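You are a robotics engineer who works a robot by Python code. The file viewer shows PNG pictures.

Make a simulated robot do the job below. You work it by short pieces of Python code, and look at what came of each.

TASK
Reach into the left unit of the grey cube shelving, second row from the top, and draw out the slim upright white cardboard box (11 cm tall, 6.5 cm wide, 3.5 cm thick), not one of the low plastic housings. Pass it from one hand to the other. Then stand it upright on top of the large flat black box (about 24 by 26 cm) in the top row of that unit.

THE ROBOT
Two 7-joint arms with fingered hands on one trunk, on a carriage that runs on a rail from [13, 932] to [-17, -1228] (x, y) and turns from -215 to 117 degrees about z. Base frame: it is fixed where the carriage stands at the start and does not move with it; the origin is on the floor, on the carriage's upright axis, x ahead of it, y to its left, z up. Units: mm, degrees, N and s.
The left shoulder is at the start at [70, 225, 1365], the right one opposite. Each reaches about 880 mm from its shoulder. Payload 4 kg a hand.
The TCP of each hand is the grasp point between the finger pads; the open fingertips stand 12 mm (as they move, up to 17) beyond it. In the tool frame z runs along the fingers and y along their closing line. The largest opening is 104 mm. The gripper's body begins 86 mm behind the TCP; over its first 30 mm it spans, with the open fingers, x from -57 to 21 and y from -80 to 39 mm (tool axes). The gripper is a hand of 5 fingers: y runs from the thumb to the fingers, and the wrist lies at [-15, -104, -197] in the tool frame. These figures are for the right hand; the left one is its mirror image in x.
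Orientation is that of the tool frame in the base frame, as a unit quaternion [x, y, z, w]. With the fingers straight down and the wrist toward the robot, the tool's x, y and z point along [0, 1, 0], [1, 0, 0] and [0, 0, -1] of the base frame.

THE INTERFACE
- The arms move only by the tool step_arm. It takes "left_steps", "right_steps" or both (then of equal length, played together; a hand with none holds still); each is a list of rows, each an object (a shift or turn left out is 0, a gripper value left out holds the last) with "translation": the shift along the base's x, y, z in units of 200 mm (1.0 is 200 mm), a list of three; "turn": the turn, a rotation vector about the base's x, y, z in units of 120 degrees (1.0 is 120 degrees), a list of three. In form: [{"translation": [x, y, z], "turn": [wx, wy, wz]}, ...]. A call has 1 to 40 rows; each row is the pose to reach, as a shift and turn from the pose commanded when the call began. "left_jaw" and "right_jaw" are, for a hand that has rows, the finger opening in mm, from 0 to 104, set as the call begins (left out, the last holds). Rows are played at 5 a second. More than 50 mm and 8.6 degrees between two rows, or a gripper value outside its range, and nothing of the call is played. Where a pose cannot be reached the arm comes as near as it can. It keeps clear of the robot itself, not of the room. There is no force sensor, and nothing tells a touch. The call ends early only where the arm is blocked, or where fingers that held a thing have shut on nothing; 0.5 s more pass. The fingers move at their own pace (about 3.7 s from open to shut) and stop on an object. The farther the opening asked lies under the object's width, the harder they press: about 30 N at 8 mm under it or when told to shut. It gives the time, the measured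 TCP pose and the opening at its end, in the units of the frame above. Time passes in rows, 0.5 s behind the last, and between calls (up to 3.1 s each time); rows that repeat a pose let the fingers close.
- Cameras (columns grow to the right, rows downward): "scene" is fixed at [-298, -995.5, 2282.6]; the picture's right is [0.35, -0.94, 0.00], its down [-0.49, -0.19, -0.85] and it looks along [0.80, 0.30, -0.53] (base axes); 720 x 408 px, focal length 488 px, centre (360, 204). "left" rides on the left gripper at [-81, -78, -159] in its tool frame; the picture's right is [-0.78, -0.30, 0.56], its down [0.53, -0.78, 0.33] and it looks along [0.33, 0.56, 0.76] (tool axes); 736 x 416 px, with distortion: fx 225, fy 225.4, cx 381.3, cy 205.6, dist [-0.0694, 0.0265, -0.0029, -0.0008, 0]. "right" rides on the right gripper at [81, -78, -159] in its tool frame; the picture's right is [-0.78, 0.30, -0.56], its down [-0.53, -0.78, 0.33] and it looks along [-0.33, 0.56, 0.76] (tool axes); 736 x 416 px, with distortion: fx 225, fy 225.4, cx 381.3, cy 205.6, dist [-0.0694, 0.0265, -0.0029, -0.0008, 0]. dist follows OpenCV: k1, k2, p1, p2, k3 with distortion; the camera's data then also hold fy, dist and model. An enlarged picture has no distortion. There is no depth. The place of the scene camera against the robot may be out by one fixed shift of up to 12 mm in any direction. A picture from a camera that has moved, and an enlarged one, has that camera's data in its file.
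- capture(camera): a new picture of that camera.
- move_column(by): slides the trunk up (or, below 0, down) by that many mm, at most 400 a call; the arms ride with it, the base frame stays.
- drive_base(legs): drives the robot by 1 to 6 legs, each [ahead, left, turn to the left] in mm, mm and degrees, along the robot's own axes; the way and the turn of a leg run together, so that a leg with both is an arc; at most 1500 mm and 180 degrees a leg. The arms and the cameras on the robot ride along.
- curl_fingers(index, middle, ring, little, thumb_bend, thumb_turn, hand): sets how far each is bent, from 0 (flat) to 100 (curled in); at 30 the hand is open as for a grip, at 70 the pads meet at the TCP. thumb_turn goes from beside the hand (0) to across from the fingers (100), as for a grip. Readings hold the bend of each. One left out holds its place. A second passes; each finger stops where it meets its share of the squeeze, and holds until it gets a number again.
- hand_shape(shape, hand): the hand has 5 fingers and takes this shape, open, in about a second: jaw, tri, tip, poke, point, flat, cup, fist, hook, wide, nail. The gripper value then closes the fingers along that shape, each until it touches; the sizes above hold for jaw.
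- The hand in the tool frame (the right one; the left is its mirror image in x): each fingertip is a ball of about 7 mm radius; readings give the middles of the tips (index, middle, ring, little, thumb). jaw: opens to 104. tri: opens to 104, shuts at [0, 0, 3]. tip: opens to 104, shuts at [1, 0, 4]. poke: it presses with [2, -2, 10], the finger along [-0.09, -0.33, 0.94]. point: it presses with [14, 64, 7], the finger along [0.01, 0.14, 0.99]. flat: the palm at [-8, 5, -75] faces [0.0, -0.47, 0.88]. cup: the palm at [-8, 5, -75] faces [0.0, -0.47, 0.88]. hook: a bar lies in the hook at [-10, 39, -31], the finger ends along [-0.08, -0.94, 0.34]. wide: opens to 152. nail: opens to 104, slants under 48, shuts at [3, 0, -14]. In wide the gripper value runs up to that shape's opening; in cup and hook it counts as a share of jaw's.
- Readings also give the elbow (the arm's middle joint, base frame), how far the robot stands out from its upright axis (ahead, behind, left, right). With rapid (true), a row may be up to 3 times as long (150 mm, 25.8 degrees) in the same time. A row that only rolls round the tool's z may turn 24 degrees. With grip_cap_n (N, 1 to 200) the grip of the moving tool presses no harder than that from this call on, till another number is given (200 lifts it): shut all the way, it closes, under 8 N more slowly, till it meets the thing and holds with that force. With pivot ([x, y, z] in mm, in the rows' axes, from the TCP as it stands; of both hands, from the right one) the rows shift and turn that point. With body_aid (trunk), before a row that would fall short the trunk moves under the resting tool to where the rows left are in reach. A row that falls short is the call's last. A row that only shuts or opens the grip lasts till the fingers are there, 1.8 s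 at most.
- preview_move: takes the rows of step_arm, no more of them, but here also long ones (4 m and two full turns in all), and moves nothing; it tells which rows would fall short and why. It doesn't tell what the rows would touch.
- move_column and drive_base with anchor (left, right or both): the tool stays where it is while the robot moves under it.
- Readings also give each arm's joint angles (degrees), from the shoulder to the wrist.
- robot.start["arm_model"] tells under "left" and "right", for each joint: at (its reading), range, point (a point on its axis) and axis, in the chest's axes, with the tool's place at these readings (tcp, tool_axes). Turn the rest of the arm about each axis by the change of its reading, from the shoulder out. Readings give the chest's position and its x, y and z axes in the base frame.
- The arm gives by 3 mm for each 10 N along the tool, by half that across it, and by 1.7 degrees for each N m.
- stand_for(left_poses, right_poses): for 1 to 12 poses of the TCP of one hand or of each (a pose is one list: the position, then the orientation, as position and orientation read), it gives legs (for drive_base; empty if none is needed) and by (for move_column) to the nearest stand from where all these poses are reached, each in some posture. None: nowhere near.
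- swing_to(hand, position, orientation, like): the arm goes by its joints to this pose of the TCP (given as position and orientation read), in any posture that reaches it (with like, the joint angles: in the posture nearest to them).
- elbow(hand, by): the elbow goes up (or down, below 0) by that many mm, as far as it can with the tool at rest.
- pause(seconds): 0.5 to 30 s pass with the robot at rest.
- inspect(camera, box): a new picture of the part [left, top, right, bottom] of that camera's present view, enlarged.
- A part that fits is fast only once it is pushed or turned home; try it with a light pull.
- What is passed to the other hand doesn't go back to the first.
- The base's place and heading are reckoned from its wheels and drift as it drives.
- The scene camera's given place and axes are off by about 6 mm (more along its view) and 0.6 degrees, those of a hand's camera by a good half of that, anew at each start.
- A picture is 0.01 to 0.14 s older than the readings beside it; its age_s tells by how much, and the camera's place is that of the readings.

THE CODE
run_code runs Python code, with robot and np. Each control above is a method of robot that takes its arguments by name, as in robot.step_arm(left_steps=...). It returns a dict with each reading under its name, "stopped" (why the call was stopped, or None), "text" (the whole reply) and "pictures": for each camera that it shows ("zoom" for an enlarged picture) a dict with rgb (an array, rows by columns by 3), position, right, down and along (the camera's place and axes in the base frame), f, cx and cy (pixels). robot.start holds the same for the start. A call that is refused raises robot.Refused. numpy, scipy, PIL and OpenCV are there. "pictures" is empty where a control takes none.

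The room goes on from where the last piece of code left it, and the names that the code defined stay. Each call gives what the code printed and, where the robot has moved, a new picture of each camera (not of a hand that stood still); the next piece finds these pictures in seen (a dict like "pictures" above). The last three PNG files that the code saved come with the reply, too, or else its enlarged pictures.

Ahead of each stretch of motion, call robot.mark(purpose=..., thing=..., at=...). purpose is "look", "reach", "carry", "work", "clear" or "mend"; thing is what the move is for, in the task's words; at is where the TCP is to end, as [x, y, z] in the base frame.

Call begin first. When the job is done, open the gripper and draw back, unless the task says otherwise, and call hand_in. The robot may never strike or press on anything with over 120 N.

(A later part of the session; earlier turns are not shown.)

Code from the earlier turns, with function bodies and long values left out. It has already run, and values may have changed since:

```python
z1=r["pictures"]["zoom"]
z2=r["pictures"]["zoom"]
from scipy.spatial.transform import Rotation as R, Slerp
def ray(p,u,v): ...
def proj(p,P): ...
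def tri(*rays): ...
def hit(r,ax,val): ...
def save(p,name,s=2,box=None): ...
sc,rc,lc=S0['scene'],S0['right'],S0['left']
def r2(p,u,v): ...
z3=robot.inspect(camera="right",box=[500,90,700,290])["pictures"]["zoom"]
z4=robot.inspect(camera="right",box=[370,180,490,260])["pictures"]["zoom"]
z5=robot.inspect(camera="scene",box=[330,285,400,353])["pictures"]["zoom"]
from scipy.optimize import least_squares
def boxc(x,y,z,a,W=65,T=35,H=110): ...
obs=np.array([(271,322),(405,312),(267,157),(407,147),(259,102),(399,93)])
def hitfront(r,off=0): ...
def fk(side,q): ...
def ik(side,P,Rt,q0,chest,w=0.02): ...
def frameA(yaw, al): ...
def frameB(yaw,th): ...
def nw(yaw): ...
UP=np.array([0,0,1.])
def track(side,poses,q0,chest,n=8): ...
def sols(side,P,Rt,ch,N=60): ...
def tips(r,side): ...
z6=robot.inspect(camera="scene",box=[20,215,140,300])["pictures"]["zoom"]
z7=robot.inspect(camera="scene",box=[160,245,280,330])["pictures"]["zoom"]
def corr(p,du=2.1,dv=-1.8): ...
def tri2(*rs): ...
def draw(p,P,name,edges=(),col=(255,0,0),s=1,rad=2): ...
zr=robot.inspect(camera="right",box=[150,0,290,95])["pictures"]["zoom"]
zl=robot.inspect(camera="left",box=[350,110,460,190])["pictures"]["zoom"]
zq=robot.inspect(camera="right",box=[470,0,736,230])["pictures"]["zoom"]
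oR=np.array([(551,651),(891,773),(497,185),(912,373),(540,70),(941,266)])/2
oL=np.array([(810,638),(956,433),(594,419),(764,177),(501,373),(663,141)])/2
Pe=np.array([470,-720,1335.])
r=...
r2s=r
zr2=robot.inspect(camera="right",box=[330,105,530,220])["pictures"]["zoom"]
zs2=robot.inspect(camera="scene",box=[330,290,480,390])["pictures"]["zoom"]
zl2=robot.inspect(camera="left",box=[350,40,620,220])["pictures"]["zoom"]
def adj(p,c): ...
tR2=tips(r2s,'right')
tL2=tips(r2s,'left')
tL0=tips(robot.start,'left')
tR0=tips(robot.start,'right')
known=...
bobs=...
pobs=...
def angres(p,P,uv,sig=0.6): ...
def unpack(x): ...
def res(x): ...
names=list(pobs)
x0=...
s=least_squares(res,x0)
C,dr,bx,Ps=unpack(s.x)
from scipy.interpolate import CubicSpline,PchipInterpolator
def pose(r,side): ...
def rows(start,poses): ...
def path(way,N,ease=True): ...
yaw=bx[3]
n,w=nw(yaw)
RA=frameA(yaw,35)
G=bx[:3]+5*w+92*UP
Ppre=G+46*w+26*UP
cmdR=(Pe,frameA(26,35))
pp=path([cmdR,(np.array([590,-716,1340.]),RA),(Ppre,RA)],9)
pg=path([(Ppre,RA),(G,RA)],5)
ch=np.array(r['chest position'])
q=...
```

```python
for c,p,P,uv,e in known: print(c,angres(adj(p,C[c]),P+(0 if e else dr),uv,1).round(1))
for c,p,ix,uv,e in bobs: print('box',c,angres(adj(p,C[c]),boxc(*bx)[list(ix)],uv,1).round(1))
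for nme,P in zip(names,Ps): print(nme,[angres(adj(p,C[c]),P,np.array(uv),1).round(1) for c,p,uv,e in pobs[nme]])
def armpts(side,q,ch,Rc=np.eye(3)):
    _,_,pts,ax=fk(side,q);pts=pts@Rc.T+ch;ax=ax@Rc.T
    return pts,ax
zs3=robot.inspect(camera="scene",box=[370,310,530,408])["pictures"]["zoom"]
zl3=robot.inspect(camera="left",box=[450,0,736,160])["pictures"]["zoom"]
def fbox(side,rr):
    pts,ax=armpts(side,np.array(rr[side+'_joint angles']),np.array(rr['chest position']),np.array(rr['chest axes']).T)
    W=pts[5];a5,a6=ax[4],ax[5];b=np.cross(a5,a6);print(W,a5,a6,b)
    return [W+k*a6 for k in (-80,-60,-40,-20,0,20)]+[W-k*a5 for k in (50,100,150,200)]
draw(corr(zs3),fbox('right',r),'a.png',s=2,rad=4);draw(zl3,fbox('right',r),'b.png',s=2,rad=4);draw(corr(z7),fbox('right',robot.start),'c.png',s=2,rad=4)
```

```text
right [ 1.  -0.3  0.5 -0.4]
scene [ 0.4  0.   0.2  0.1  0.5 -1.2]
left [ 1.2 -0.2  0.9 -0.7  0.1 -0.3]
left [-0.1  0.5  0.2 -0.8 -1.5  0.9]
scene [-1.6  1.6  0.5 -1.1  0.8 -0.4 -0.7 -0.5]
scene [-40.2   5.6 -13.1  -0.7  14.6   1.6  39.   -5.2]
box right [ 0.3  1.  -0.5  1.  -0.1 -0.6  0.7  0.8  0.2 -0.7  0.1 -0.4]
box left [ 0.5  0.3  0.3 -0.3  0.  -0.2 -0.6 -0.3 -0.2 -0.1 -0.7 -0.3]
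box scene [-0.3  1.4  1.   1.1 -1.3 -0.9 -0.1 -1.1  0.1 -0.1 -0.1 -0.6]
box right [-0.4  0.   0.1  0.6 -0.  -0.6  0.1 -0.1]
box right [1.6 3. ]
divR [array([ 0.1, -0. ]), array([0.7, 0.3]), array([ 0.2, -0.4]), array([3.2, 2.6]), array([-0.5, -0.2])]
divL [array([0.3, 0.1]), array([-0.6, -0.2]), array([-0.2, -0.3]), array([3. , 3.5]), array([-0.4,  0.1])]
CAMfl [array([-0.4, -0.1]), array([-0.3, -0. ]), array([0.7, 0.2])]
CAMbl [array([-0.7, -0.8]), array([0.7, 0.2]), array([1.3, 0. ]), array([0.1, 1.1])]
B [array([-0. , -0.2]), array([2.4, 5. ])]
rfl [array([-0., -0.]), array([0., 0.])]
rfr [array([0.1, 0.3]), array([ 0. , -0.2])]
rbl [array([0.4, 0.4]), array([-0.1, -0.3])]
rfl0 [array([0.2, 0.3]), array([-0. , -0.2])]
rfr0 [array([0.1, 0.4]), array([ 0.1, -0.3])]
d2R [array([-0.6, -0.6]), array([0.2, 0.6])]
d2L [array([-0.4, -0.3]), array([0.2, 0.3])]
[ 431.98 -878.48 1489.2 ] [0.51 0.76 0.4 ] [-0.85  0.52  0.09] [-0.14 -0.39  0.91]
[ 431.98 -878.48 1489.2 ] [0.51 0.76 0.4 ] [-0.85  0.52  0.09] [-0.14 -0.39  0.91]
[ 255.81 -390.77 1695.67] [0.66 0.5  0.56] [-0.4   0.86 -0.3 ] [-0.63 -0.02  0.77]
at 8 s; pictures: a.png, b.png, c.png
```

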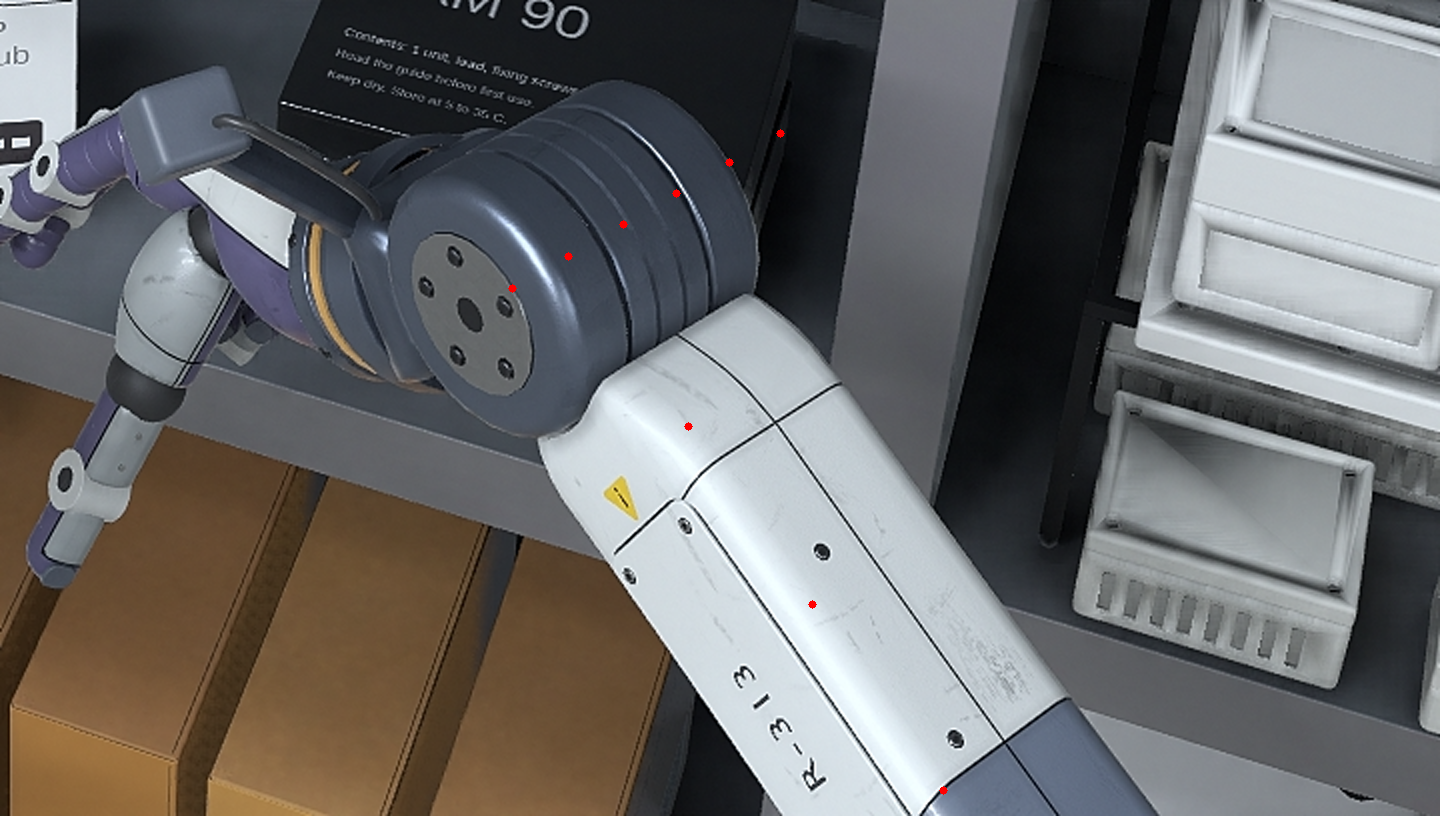

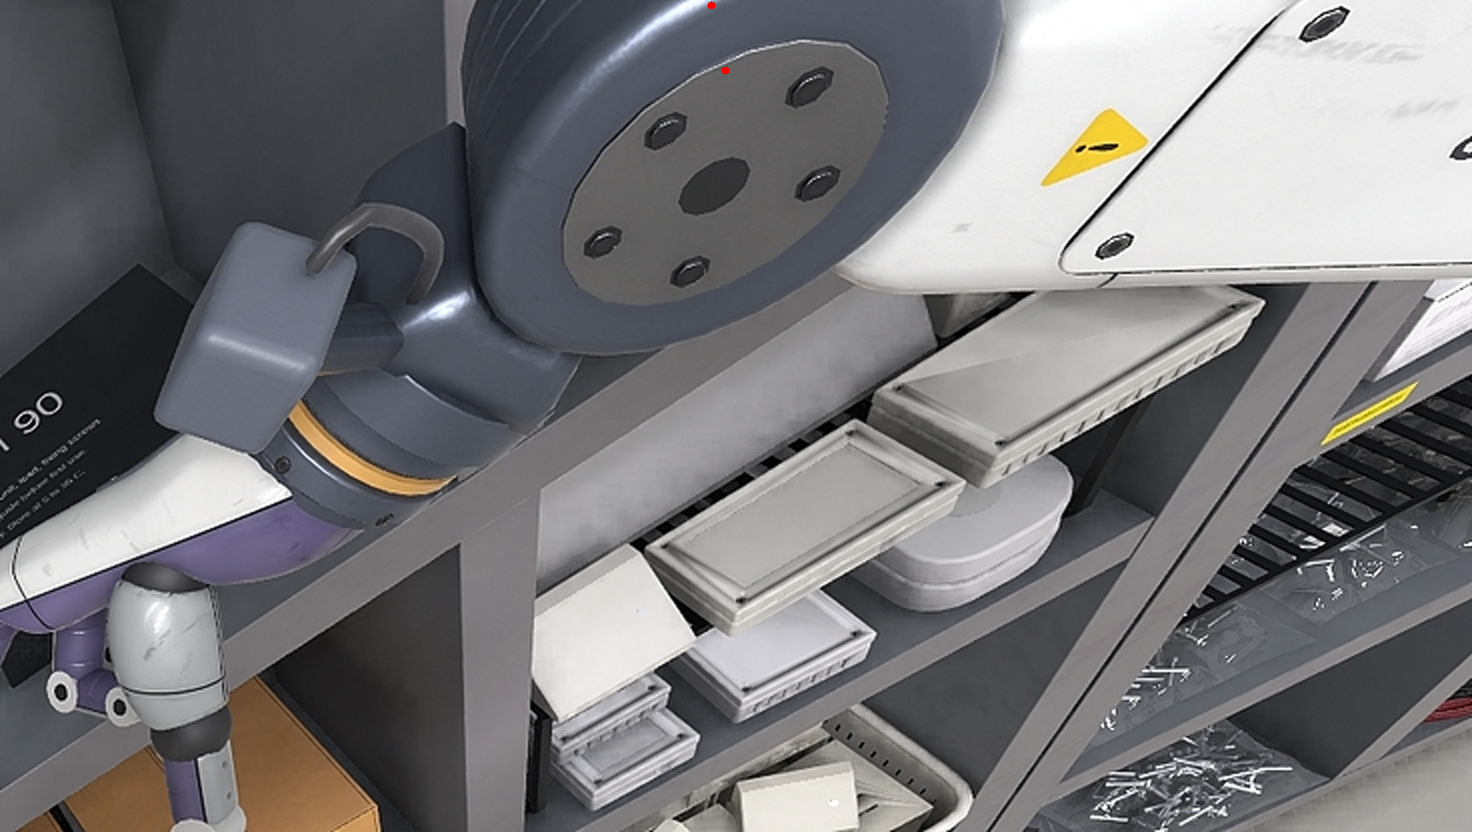

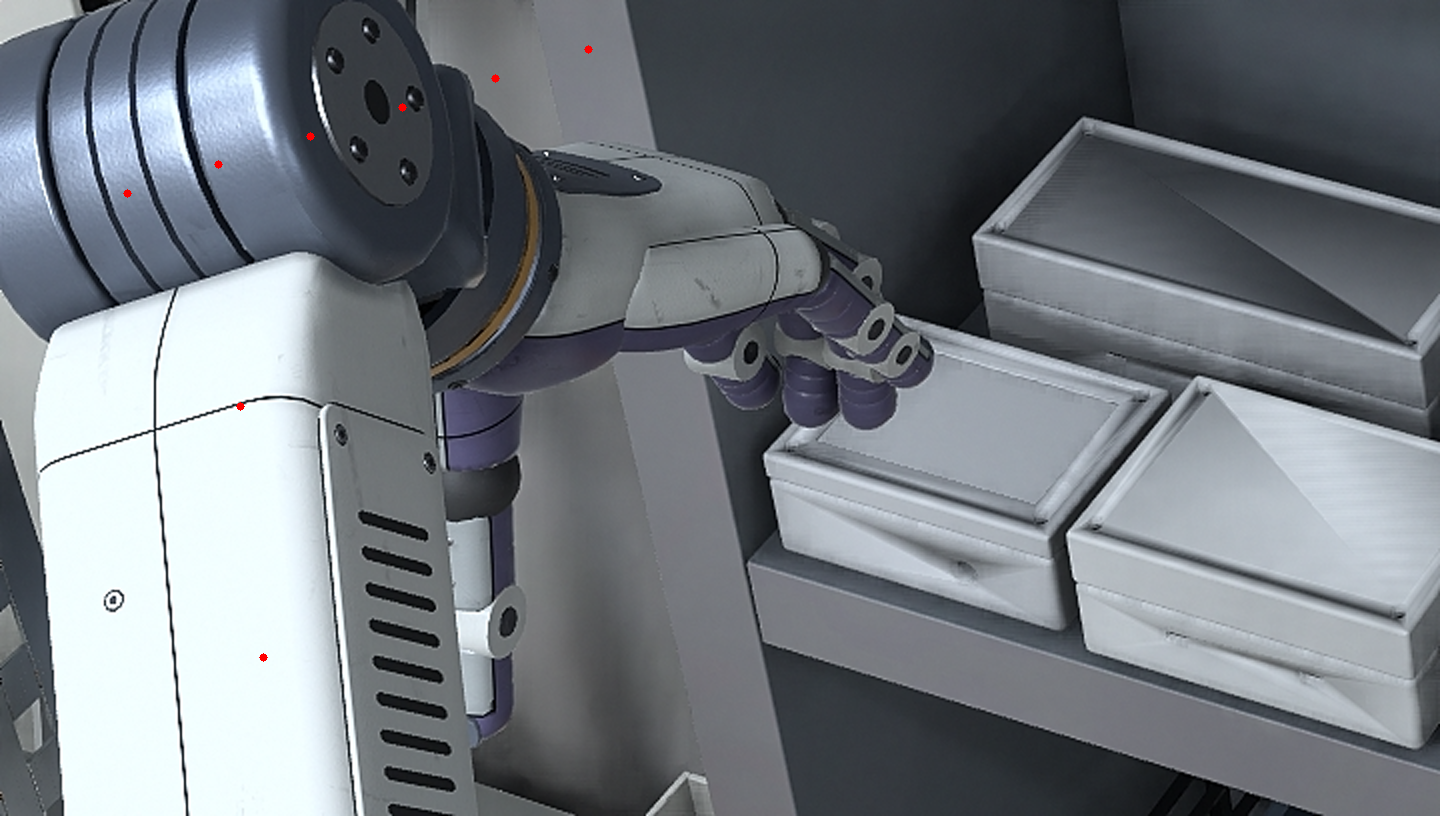

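```python
known[5]=('scene',z7,tR0[[3,2,1,0]],np.array([(452,180),(433,200),(405,198),(376,191)]),0)
s=least_squares(res,x0);C,dr,bx,Ps=unpack(s.x)
print(C,dr,bx,np.sqrt(np.mean(s.fun**2)),np.abs(s.fun).max())
for k,P in zip(names,Ps):print(k,P)
PT=dict(zip(names,Ps))
p0,R0=pose(r,'right')
for uv,xx in [((590,438),-17),((646,451),-17),((483,456),20),((469,502),18),((709,574),8)]:
    o,d=r2(adj(zl2,C['left']),*uv);print(uv,hit((R0.T@(o-p0),R0.T@d),0,xx))
```

```text
{'scene': array([-0.33, -0.36,  0.12,  2.28, -0.51,  4.26]), 'right': array([-0.22, -0.22, -0.16,  0.21, -3.35, -1.47]), 'left': array([ 0.23,  0.15, -0.15, -1.93, -1.56, -7.96])} [ 0.2   1.26 -0.4 ] [ 632.06 -639.64 1218.86   26.44   64.68   34.48  109.17] 0.5316425928971192 2.020398181096271
divR [ 593.19 -582.33 1219.58]
divL [ 593.15 -547.12 1219.59]
CAMfl [ 642.35 -743.32 1291.24]
CAMbl [ 749.87 -743.13 1292.13]
B [ 594.17 -546.79 1610.41]
rfl [  570.14 -1045.55  1680.98]
rfr [  535.99 -1247.33  1681.36]
rbl [  800.09 -1085.06  1680.28]
rfl0 [  568.54 -1045.73  1610.1 ]
rfr0 [  538.24 -1249.46  1610.  ]
d2R [ 589.62 -970.17 1610.63]
d2L [ 588.58 -934.72 1610.37]
(590, 438) [-17.    21.44 -39.22]
(646, 451) [-17.    -4.18 -41.25]
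(483, 456) [ 20.    43.41 -39.02]
(469, 502) [ 18.    51.97 -15.34]
(709, 574) [  8.   -52.54 -18.83]
at 8 s; pictures: none, as the robot has not moved
```

```python
yaw=bx[3];n,w=nw(yaw);RA=frameA(yaw,30)
G=bx[:3]+6*w+93*UP
way=[cmdR,(G-42*n+36*w+30*UP,RA),(G-2*n+32*w+26*UP,RA),(G,RA)]
pp=path(way,13)
q=np.array(r['right_joint angles'])
for P,Rt in pp:
    q,e=ik('right',P,Rt,q,ch);pts=fk('right',q)[2]+ch
    it=P+Rt@[9,45,3]-bx[:3];d=(pts[3]-pts[5])[:2];d/=np.linalg.norm(d);v=np.array([588,-934])-pts[5][:2]
    print(P.round(0),'wrist',pts[5].round(0),round(abs(d[0]*v[1]-d[1]*v[0])),'index n,w,up',np.round([it@n,it@w,it[2]]))
robot.mark(purpose="reach",thing="slim upright white cardboard box",at=G.tolist())
r=robot.step_arm(right_steps=rows(cmdR,pp),right_jaw=74);cmdR=pp[-1];print(G,r['text'])
```

```text
[ 478. -720. 1336.] wrist [ 439. -878. 1490.] 152 index n,w,up [-129.   -6.  120.]
[ 491. -719. 1337.] wrist [ 452. -876. 1492.] 142 index n,w,up [-117.   -0.  121.]
[ 508. -718. 1339.] wrist [ 468. -874. 1495.] 130 index n,w,up [-101.    6.  123.]
[ 529. -716. 1340.] wrist [ 488. -870. 1497.] 117 index n,w,up [-81.  13. 124.]
[ 550. -712. 1341.] wrist [ 509. -864. 1500.] 105 index n,w,up [-60.  19. 125.]
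[ 573. -707. 1342.] wrist [ 531. -857. 1502.] 95 index n,w,up [-38.  25. 125.]
[ 595. -701. 1342.] wrist [ 552. -849. 1504.] 88 index n,w,up [-15.  30. 125.]
[ 617. -695. 1342.] wrist [ 573. -841. 1505.] 82 index n,w,up [  7.  33. 125.]
[ 640. -684. 1340.] wrist [ 596. -830. 1503.] 80 index n,w,up [ 33.  34. 123.]
[ 647. -671. 1337.] wrist [ 603. -818. 1500.] 86 index n,w,up [ 44.  26. 120.]
[ 645. -660. 1328.] wrist [ 601. -806. 1491.] 93 index n,w,up [ 48.  15. 111.]
[ 640. -651. 1318.] wrist [ 596. -797. 1482.] 101 index n,w,up [ 47.   4. 101.]
[ 635. -645. 1312.] wrist [ 591. -791. 1475.] 106 index n,w,up [45. -3. 95.]
[ 634.74 -645.01 1311.86] t: 11.3
left_position: [302.4, -624.0, 1526.5]
left_orientation: [0.703, 0.711, 0.001, -0.001]
left_finger_gap: 103.6
left_shape: jaw
left_bend: [30.0, 30.0, 30.0, 30.0, 30.0, 97.0]
left_fingertips: [[-5.7, 58.3, 3.4], [10.9, 59.3, 3.7], [29.1, 59.9, -0.1], [42.9, 57.2, -19.4], [0.1, -58.9, 2.4]]
left_joint angles: [140.1, 14.8, -68.5, 102.1, 108.8, -110.7, 93.3]
left_elbow: [265.6, -308.0, 1626.2]
right_position: [641.0, -657.2, 1325.2]
right_orientation: [0.517, 0.814, 0.163, -0.206]
right_finger_gap: 75.8
right_shape: tri
right_bend: [40.0, 40.0, 95.0, 96.0, 41.0, 99.0]
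right_fingertips: [[10.9, 46.3, 3.6], [-12.8, 45.6, 2.3], [-24.8, -6.9, -55.1], [-36.2, -8.4, -61.8], [-0.2, -44.6, 3.2]]
right_joint angles: [89.0, 33.3, -67.3, 78.6, -85.5, 63.8, -150.5]
right_elbow: [361.5, -994.8, 1369.6]
right joints allow a turn about the tool's z of: [110.0, -10.0]
trunk travel left (down, up): [-860.0, 80.0]
robot x, y, heading: [-5.8, -604.7, 0.6]
stands out: [730.0, 228.0, 1758.0, 847.0]
chest position: [-8.7, -609.2, 1366.0]
chest axes: [[1.0, 0.0094, 0.0009], [-0.0094, 0.9999, 0.0034], [-0.0008, -0.0034, 1.0]]
at 11 s; pictures: scene, right, left
```

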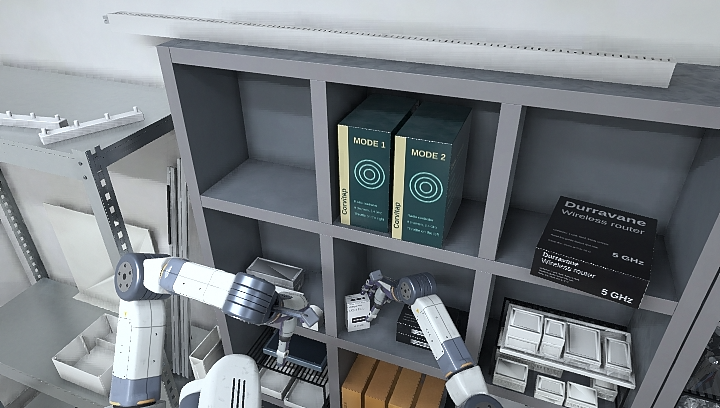

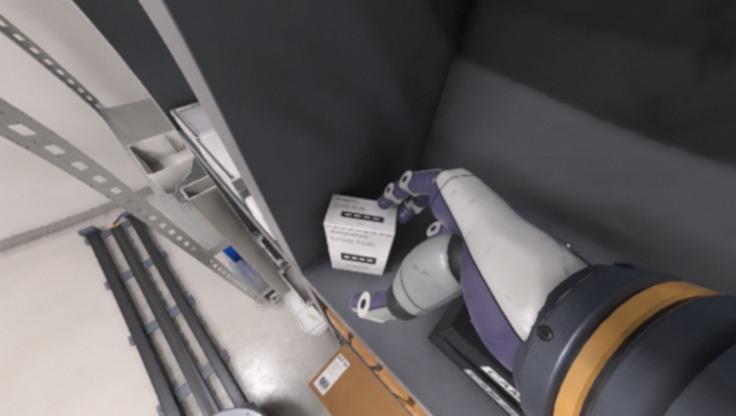

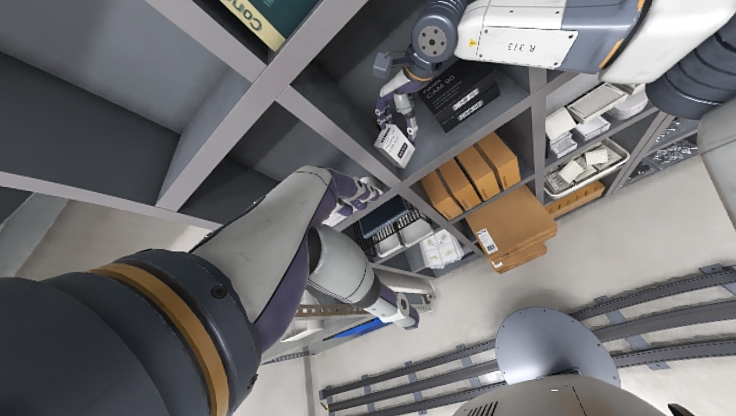

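```python
print(r['stopped'])
ra=robot.inspect(camera="right",box=[280,160,500,330]);za=ra["pictures"]["zoom"]
zb=robot.inspect(camera="scene",box=[330,265,440,345])["pictures"]["zoom"]
rc_=robot.inspect(camera="left",box=[340,70,470,180]);zc=rc_["pictures"]["zoom"]
print(rc_['text']);print(za['position'],seen['right']['position'])
save(za,'a.png');save(zb,'b.png');save(zc,'c.png')
```

```text
None
3.67 times; it has an f, cx and cy of its own
[ 565.6 -701.1 1499.4] [ 565.6 -701.1 1499.4]
at 11 s; pictures: a.png, b.png, c.png
```

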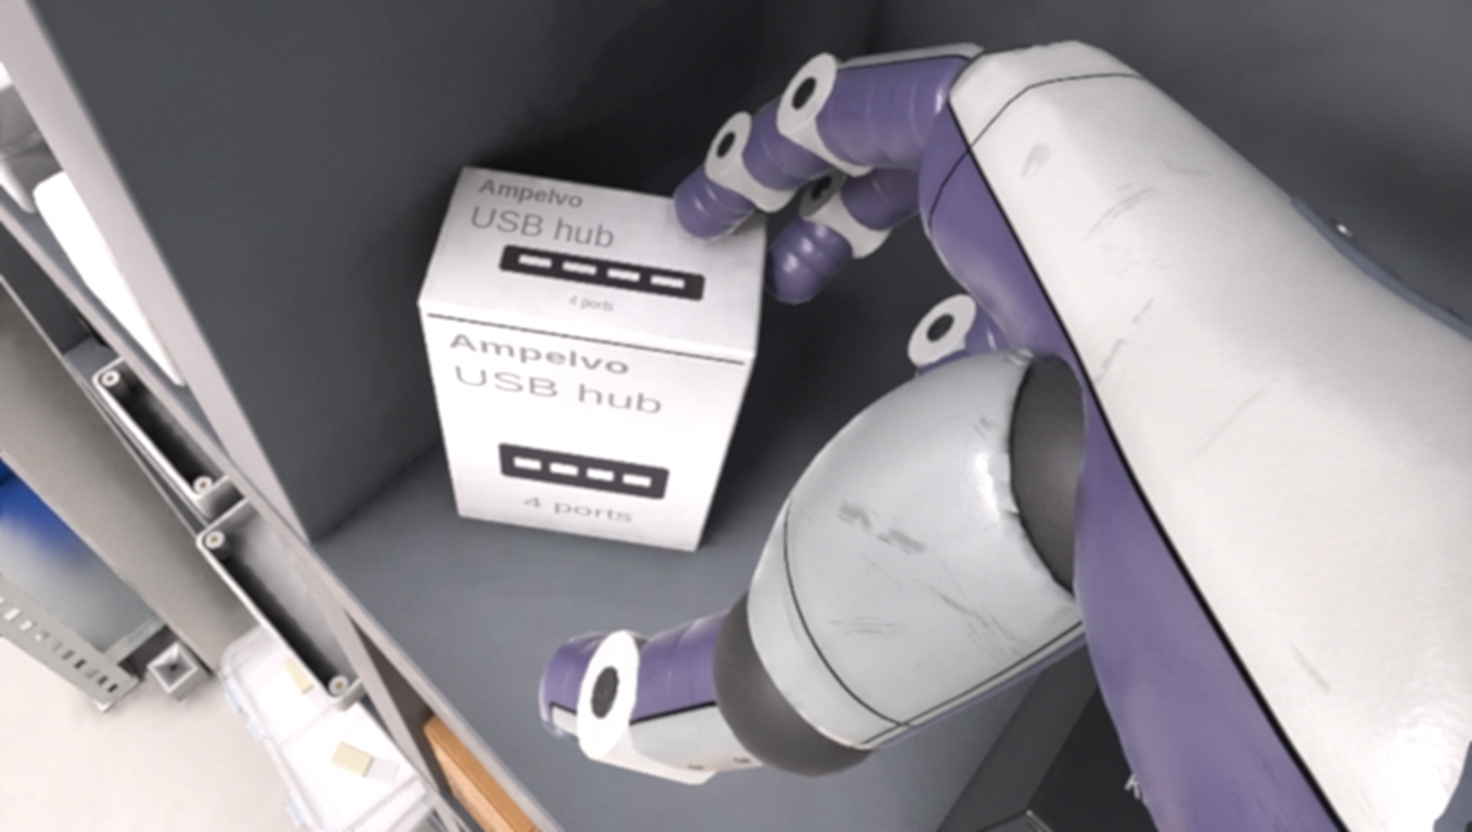

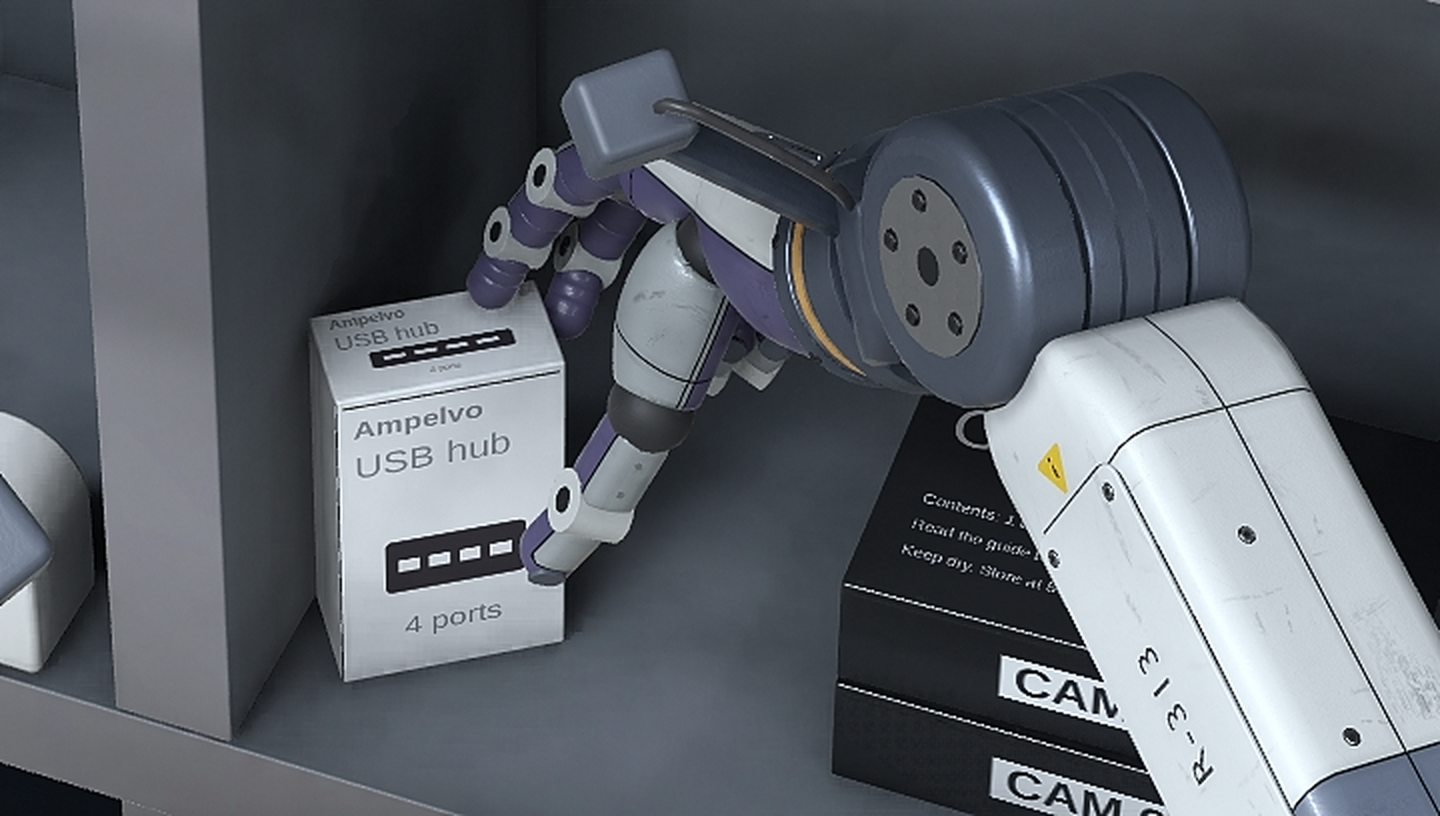

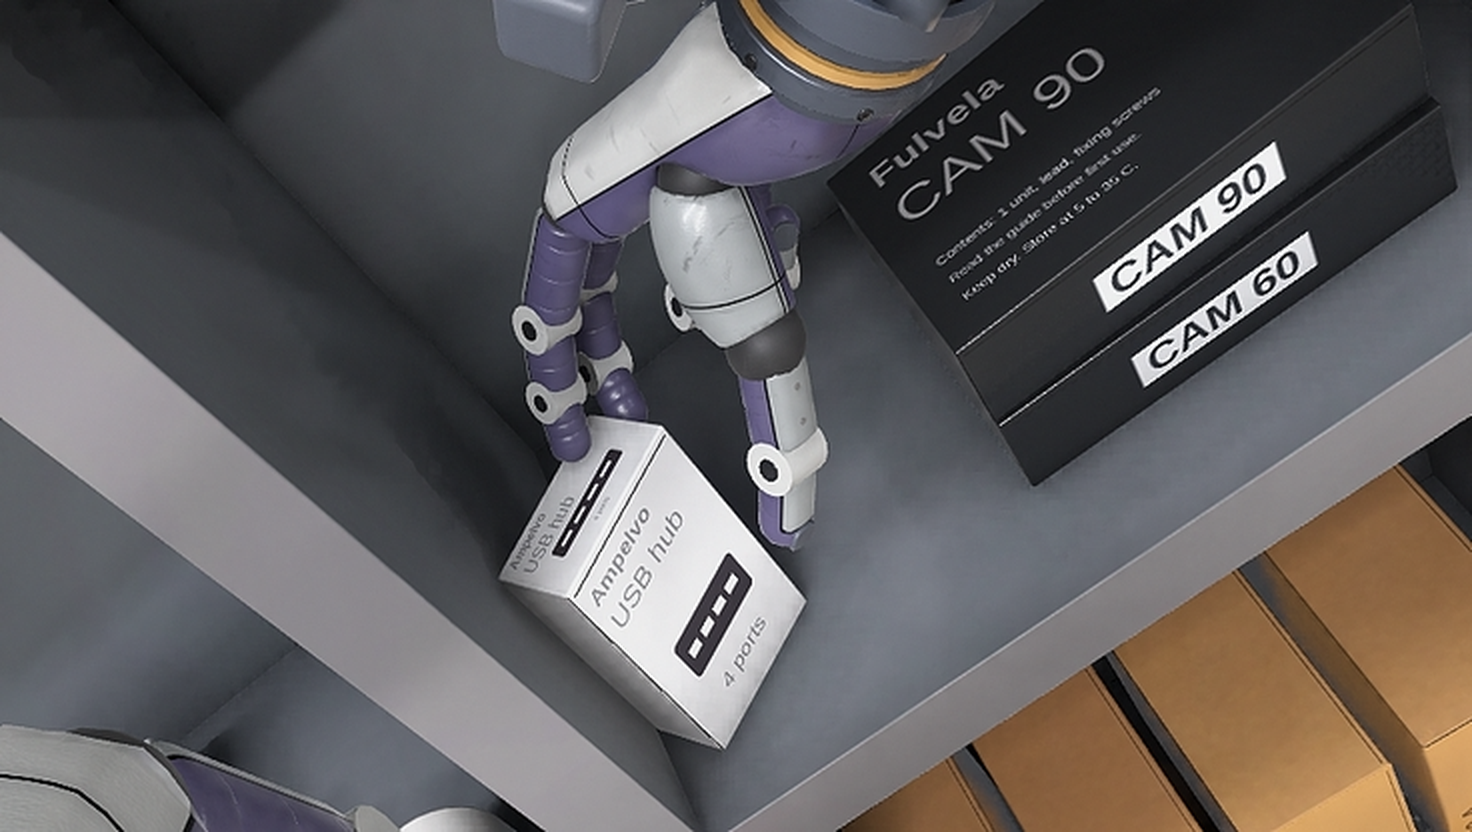

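```python
def box6(q,dims=(64.7,34.5,109.3)):
    L=boxc(0,0,0,0,*dims);return R.from_euler('ZYX',q[3:6],degrees=True).apply(L)+q[:3]
def fitbox(ob,q0):
    f=lambda q:np.concatenate([angres(adj(p,C[c]),box6(q)[list(ix)],np.array(uv)/2,1) for c,p,ix,uv in ob])
    s=least_squares(f,np.array(q0,float));print('box',s.x,'rms',np.sqrt(np.mean(s.fun**2)).round(2),'max',np.abs(s.fun).max().round(2));return s.x
b2=fitbox([('right',za,[0,1,2,3,4],[(459,516),(697,550),(418,301),(756,353),(464,166)]),
('scene',zb,range(6),[(345,681),(565,639),(337,402),(566,364),(310,319),(533,280)]),
('left',zc,[0,1,2,3,4],[(724,748),(806,601),(567,597),(663,425),(499,577)])],[650,-620,1219,30,0,0])
print(box6(b2));print(tips(r,'right'))
```

```text
box [ 658.65 -620.02 1217.83   34.74   -0.79   -0.17] rms 0.54 max 1.12
[[ 626.04 -603.26 1217.49]
 [ 662.91 -656.43 1217.69]
 [ 624.62 -603.85 1326.78]
 [ 661.49 -657.02 1326.98]
 [ 652.96 -584.19 1327.26]
 [ 689.83 -637.36 1327.45]
 [ 654.39 -583.6  1217.97]
 [ 691.26 -636.77 1218.16]]
[[ 678.38 -627.97 1330.02]
 [ 686.97 -647.25 1319.15]
 [ 653.34 -705.66 1359.81]
 [ 657.43 -718.32 1359.76]
 [ 599.96 -674.18 1320.  ]]
at 11 s; pictures: none, as the robot has not moved
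```

```python
print(robot.preview_move(right_steps=[{"translation":[0,0,0]}])['text'])
print(G+RA@[10.9,46.3,3.6])
B2=np.array([658.3,-620.2,1218.5]);n,w=nw(34.7);RA2=frameA(32,30)
way=[cmdR,(B2-35*n+30*w+133*UP,RA),(B2+34*w+134*UP,RA2)]
G2=B2+11*w+93*UP
pp=path(way[:2],4)+path(way[1:],5)
print(robot.preview_move(right_steps=rows(cmdR,pp+[(G2,RA2)]))['text'])
q=np.array(r['right_joint angles'])
for P,Rt in pp+[(G2,RA2)]:
    q,e=ik('right',P,Rt,q,ch);pts=fk('right',q)[2]+ch
    it=P+Rt@[-9,45,3]-B2;d=(pts[3]-pts[5])[:2];d/=np.linalg.norm(d);v=np.array([588,-934])-pts[5][:2]
    print(P.round(0),q.round(0),'wrist',pts[5].round(0),round(abs(d[0]*v[1]-d[1]*v[0])),'middle n,w,up',np.round([it@n,it@w,it[2]]))
```

```text
every row is in reach
right fingertips at the last pose, as now bent (base frame): [[672.0, -614.0, 1315.0], [680.0, -633.0, 1303.0], [650.0, -692.0, 1347.0], [655.0, -704.0, 1348.0], [594.0, -664.0, 1309.0]]
[ 671.19 -614.34 1314.19]
every row is in reach
right fingertips at the last pose, as now bent (base frame): [[699.0, -595.0, 1314.0], [709.0, -613.0, 1302.0], [685.0, -675.0, 1347.0], [691.0, -686.0, 1347.0], [626.0, -652.0, 1309.0]]
[ 637. -649. 1319.] [  89.   31.  -68.   76.  -84.   67. -153.] wrist [ 593. -795. 1482.] 103 middle n,w,up [10. 24. 93.]
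[ 641. -655. 1332.] [  91.   31.  -67.   74.  -83.   68. -154.] wrist [ 597. -801. 1495.] 98 middle n,w,up [  9.  31. 106.]
[ 644. -661. 1344.] [  92.   30.  -67.   72.  -82.   70. -155.] wrist [ 601. -808. 1508.] 93 middle n,w,up [  9.  39. 119.]
[ 647. -665. 1352.] [  92.   30.  -66.   71.  -81.   71. -156.] wrist [ 603. -811. 1515.] 91 middle n,w,up [  9.  43. 126.]
[ 651. -663. 1352.] [  93.   29.  -66.   69.  -81.   71. -157.] wrist [ 609. -810. 1515.] 90 middle n,w,up [ 13.  43. 126.]
[ 658. -659. 1352.] [  93.   27.  -66.   65.  -80.   72. -160.] wrist [ 619. -807. 1515.] 90 middle n,w,up [ 22.  43. 126.]
[ 666. -654. 1352.] [  93.   25.  -66.   61.  -79.   73. -164.] wrist [ 632. -803. 1516.] 90 middle n,w,up [ 32.  43. 127.]
[ 674. -650. 1352.] [  93.   22.  -65.   57.  -78.   73. -167.] wrist [ 642. -800. 1516.] 92 middle n,w,up [ 40.  42. 127.]
[ 678. -648. 1352.] [  94.   21.  -65.   54.  -78.   74. -169.] wrist [ 648. -798. 1516.] 93 middle n,w,up [ 45.  42. 127.]
[ 665. -629. 1312.] [  89.   23.  -67.   62.  -80.   69. -165.] wrist [ 635. -779. 1475.] 103 middle n,w,up [45. 19. 86.]
at 11 s; pictures: scene
```

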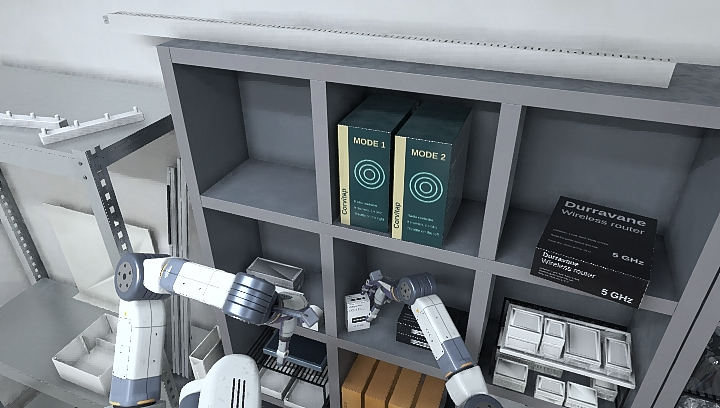

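```python
way=[cmdR,(B2-35*n+30*w+133*UP,RA),(B2-2*n+32*w+133*UP,RA2)]
pp=path(way[:2],4)+path(way[1:],5)
robot.mark(purpose="mend",thing="slim upright white cardboard box",at=pp[-1][0].tolist())
r=robot.step_arm(right_steps=rows(cmdR,pp));cmdR=pp[-1]
def show(r,sides=('right',)):
    print('t',r['t'],'stopped',r['stopped'],'chest',r['chest position'])
    for s in sides: print(s,r[s+'_position'],r[s+'_orientation'],'gap',r[s+'_finger_gap'],'q',r[s+'_joint angles'],'el',r[s+'_elbow'],'\n  tips',r[s+'_fingertips'],r[s+'_bend'])
    print([l for l in r['text'].split('\n') if not l.startswith(('t:','left_','right_','trunk','robot x','stands','chest'))])
show(r);print(cmdR[0])
def zoomat(cam,P,h=60):
    p=robot.capture(camera=cam)['pictures'][cam];u,v=proj(adj(p,C[cam]),P)[0];H,W=p['rgb'].shape[:2]
    u=np.clip(u,h*1.76,W-h*1.76);v=np.clip(v,h,H-h)
    return robot.inspect(camera=cam,box=[int(u-h*1.76),int(v-h),int(u+h*1.76),int(v+h)])['pictures']['zoom']
BE=[(0,1),(0,2),(1,3),(2,3),(2,4),(3,5),(4,5),(4,6),(0,6),(5,7),(1,7),(6,7)]
za=zoomat('right',B2+90*UP,85);zb=zoomat('scene',B2+90*UP,40);zc=zoomat('left',B2+90*UP,55)
for c,z,f in (('right',za,'a.png'),('scene',zb,'b.png'),('left',zc,'c.png')): draw(adj(z,C[c]),np.r_[box6(b2),tips(r,'right')],f,s=2,rad=3)
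```

```text
t 13.7 stopped None chest [-9.0, -605.0, 1365.2]
right [674.8, -648.4, 1351.0] [0.469, 0.845, 0.124, -0.226] gap 74.7 q [93.5, 22.4, -65.1, 55.9, -78.3, 74.0, -167.9] el [385.1, -935.9, 1390.5] 
  tips [[8.1, 42.9, 3.9], [-8.8, 44.5, 3.6], [-24.8, -6.9, -55.1], [-36.2, -8.4, -61.8], [-0.2, -44.6, 3.2]] [42.0, 42.0, 95.0, 96.0, 41.0, 99.0]
["right joints allow a turn about the tool's z of: [90.0, 0.0]"]
[ 674.87 -647.65 1351.5 ]
at 14 s; pictures: scene, right, left, a.png, b.png, c.png
```

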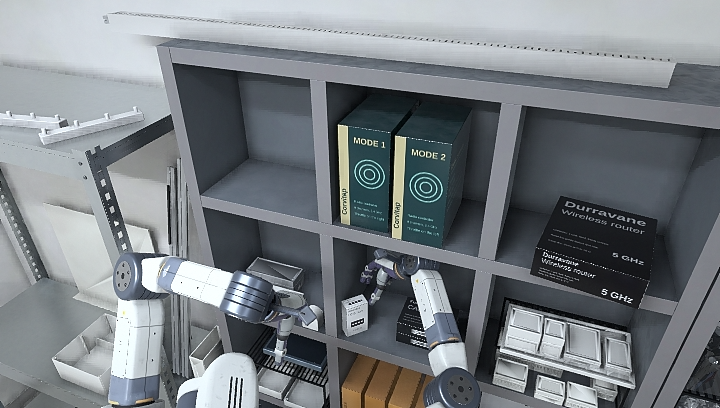

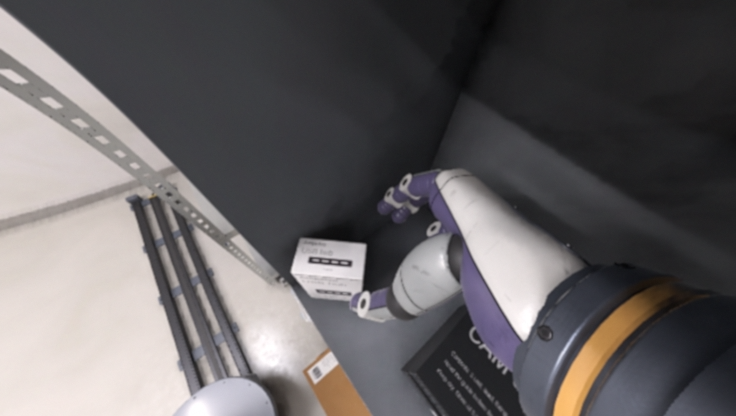

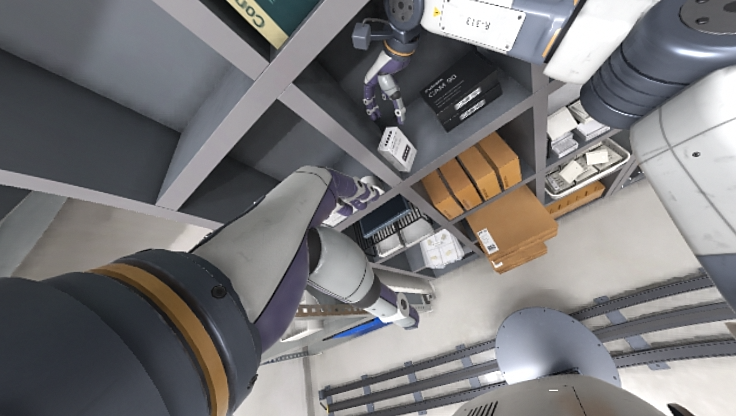

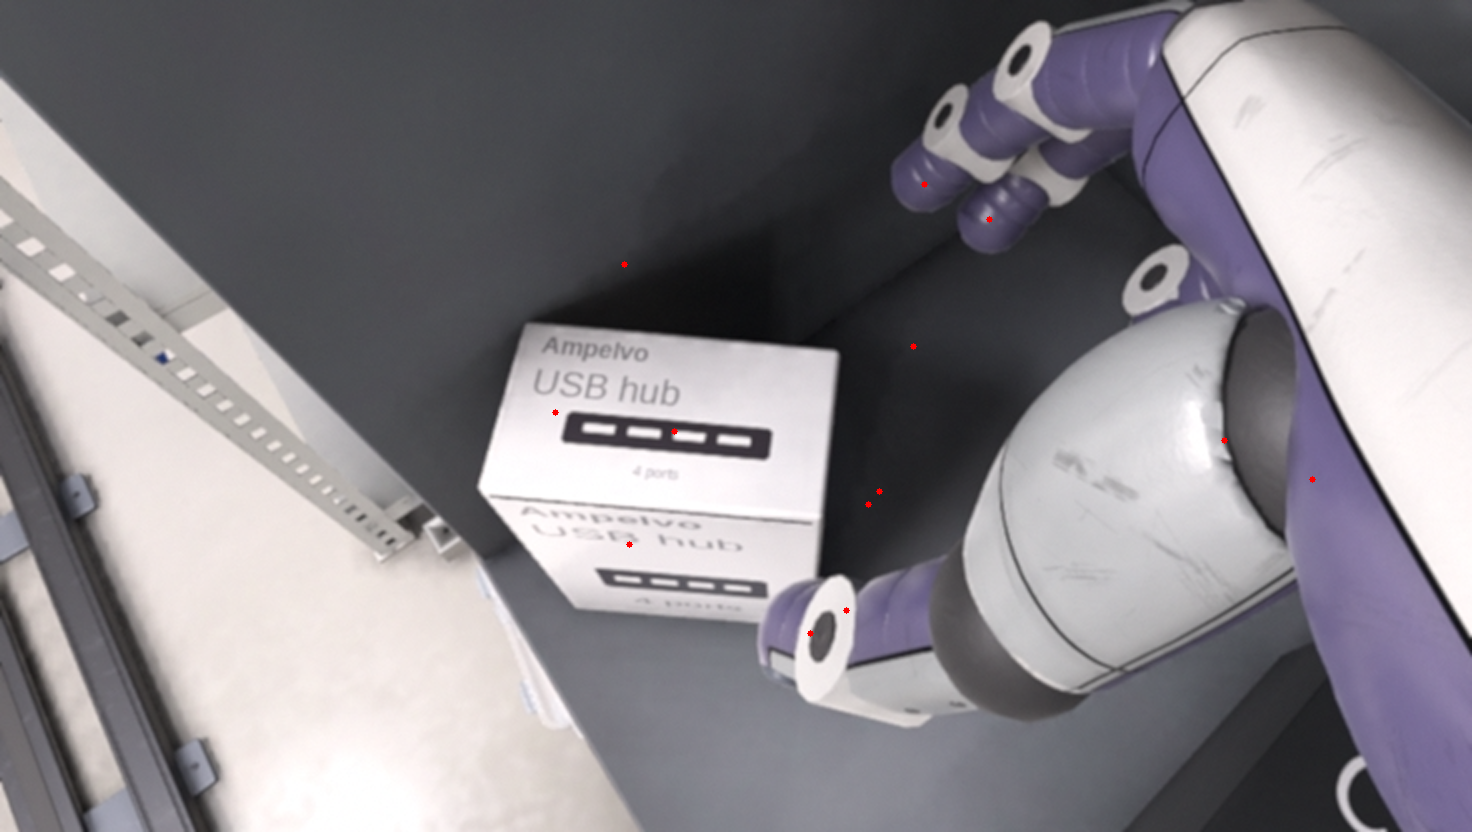

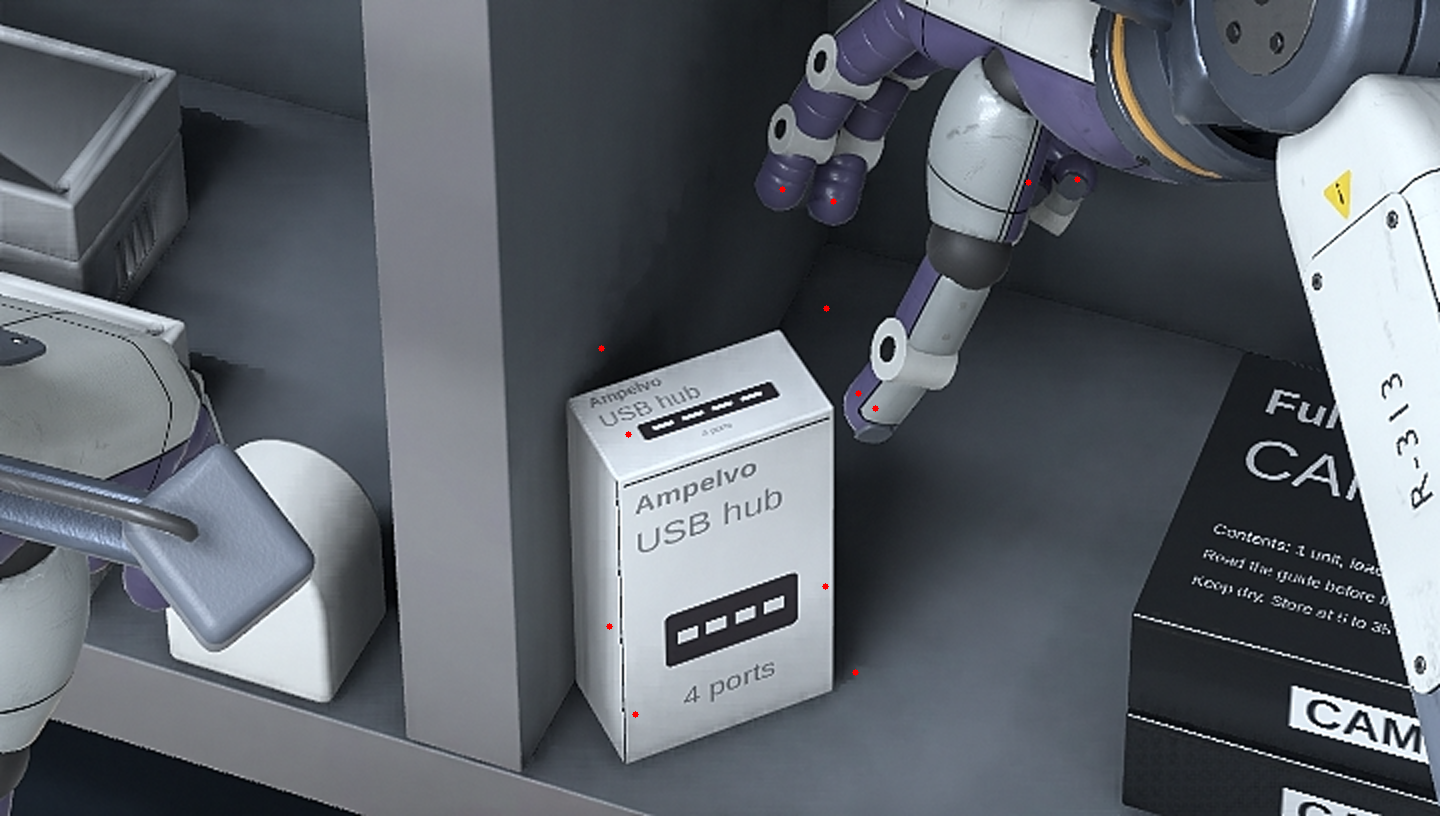

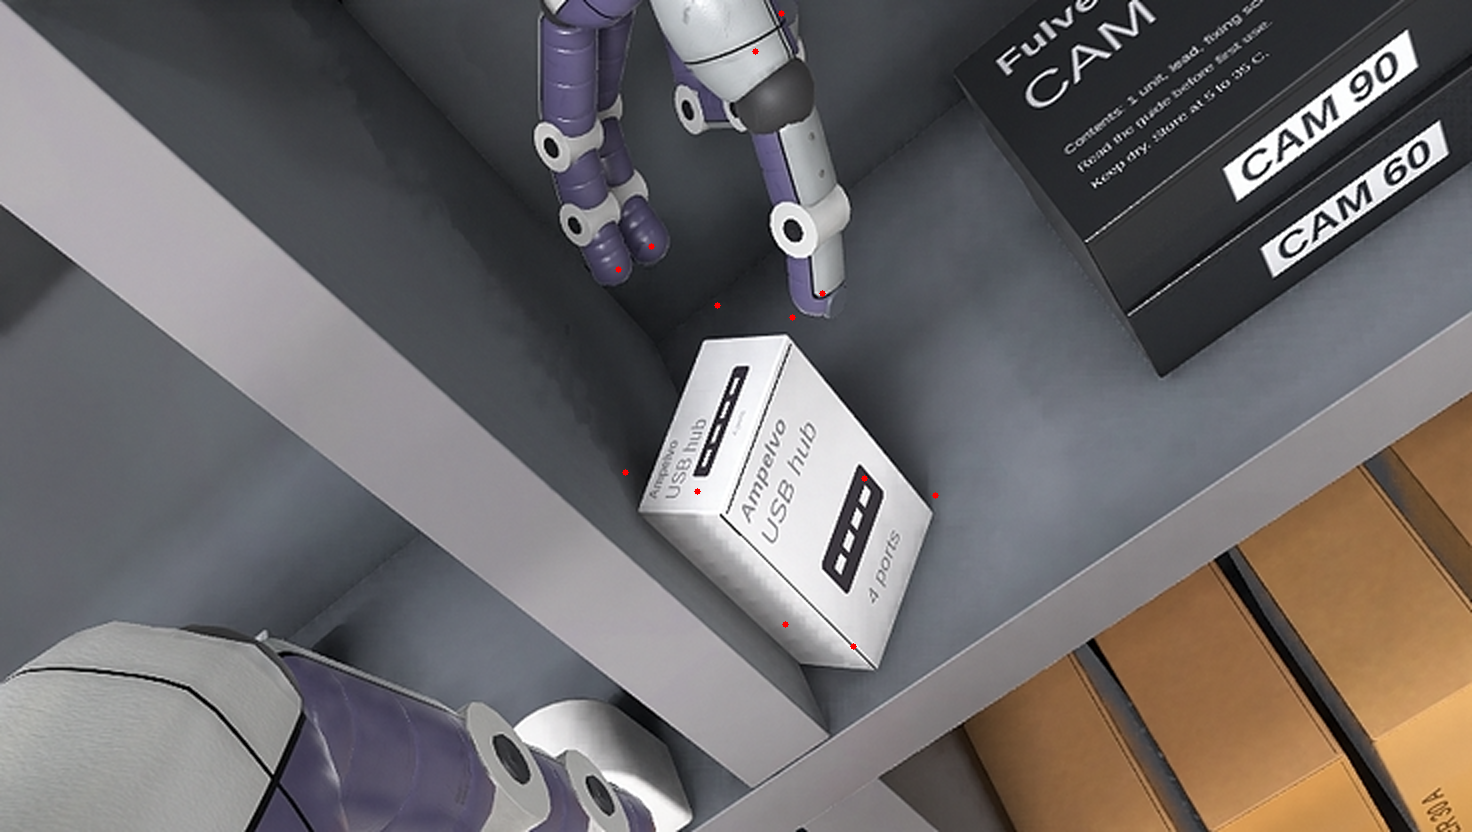

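```python
b3=fitbox([('right',za,[0,2,3,4,5],[(578,608),(478,486),(823,513),(525,321),(840,350)]),
('scene',zb,range(6),[(626,763),(833,690),(617,481),(833,408),(567,402),(780,330)]),
('left',zc,range(6),[(875,670),(933,511),(719,514),(786,334),(639,510),(703,339)])],[640,-620,1219,40,0,0])
print(box6(b3))
za=zoomat('right',B2+90*UP,85);zb=zoomat('scene',B2+90*UP,40);zc=zoomat('left',B2+90*UP,55)
for c,z,f in (('right',za,'a.png'),('scene',zb,'b.png'),('left',zc,'c.png')): draw(adj(z,C[c]),np.r_[box6(b3),tips(r,'right')],f,s=2,rad=3)
```

```text
box [ 641.9  -618.52 1220.01   46.13   -0.26   -0.15] rms 0.8 max 2.03
[[ 606.63 -608.54 1219.84]
 [ 653.27 -653.38 1220.02]
 [ 606.07 -608.7  1329.14]
 [ 652.72 -653.53 1329.32]
 [ 629.98 -583.83 1329.3 ]
 [ 676.63 -628.66 1329.47]
 [ 630.54 -583.67 1220.  ]
 [ 677.18 -628.5  1220.17]]
at 14 s; pictures: a.png, b.png, c.png
```

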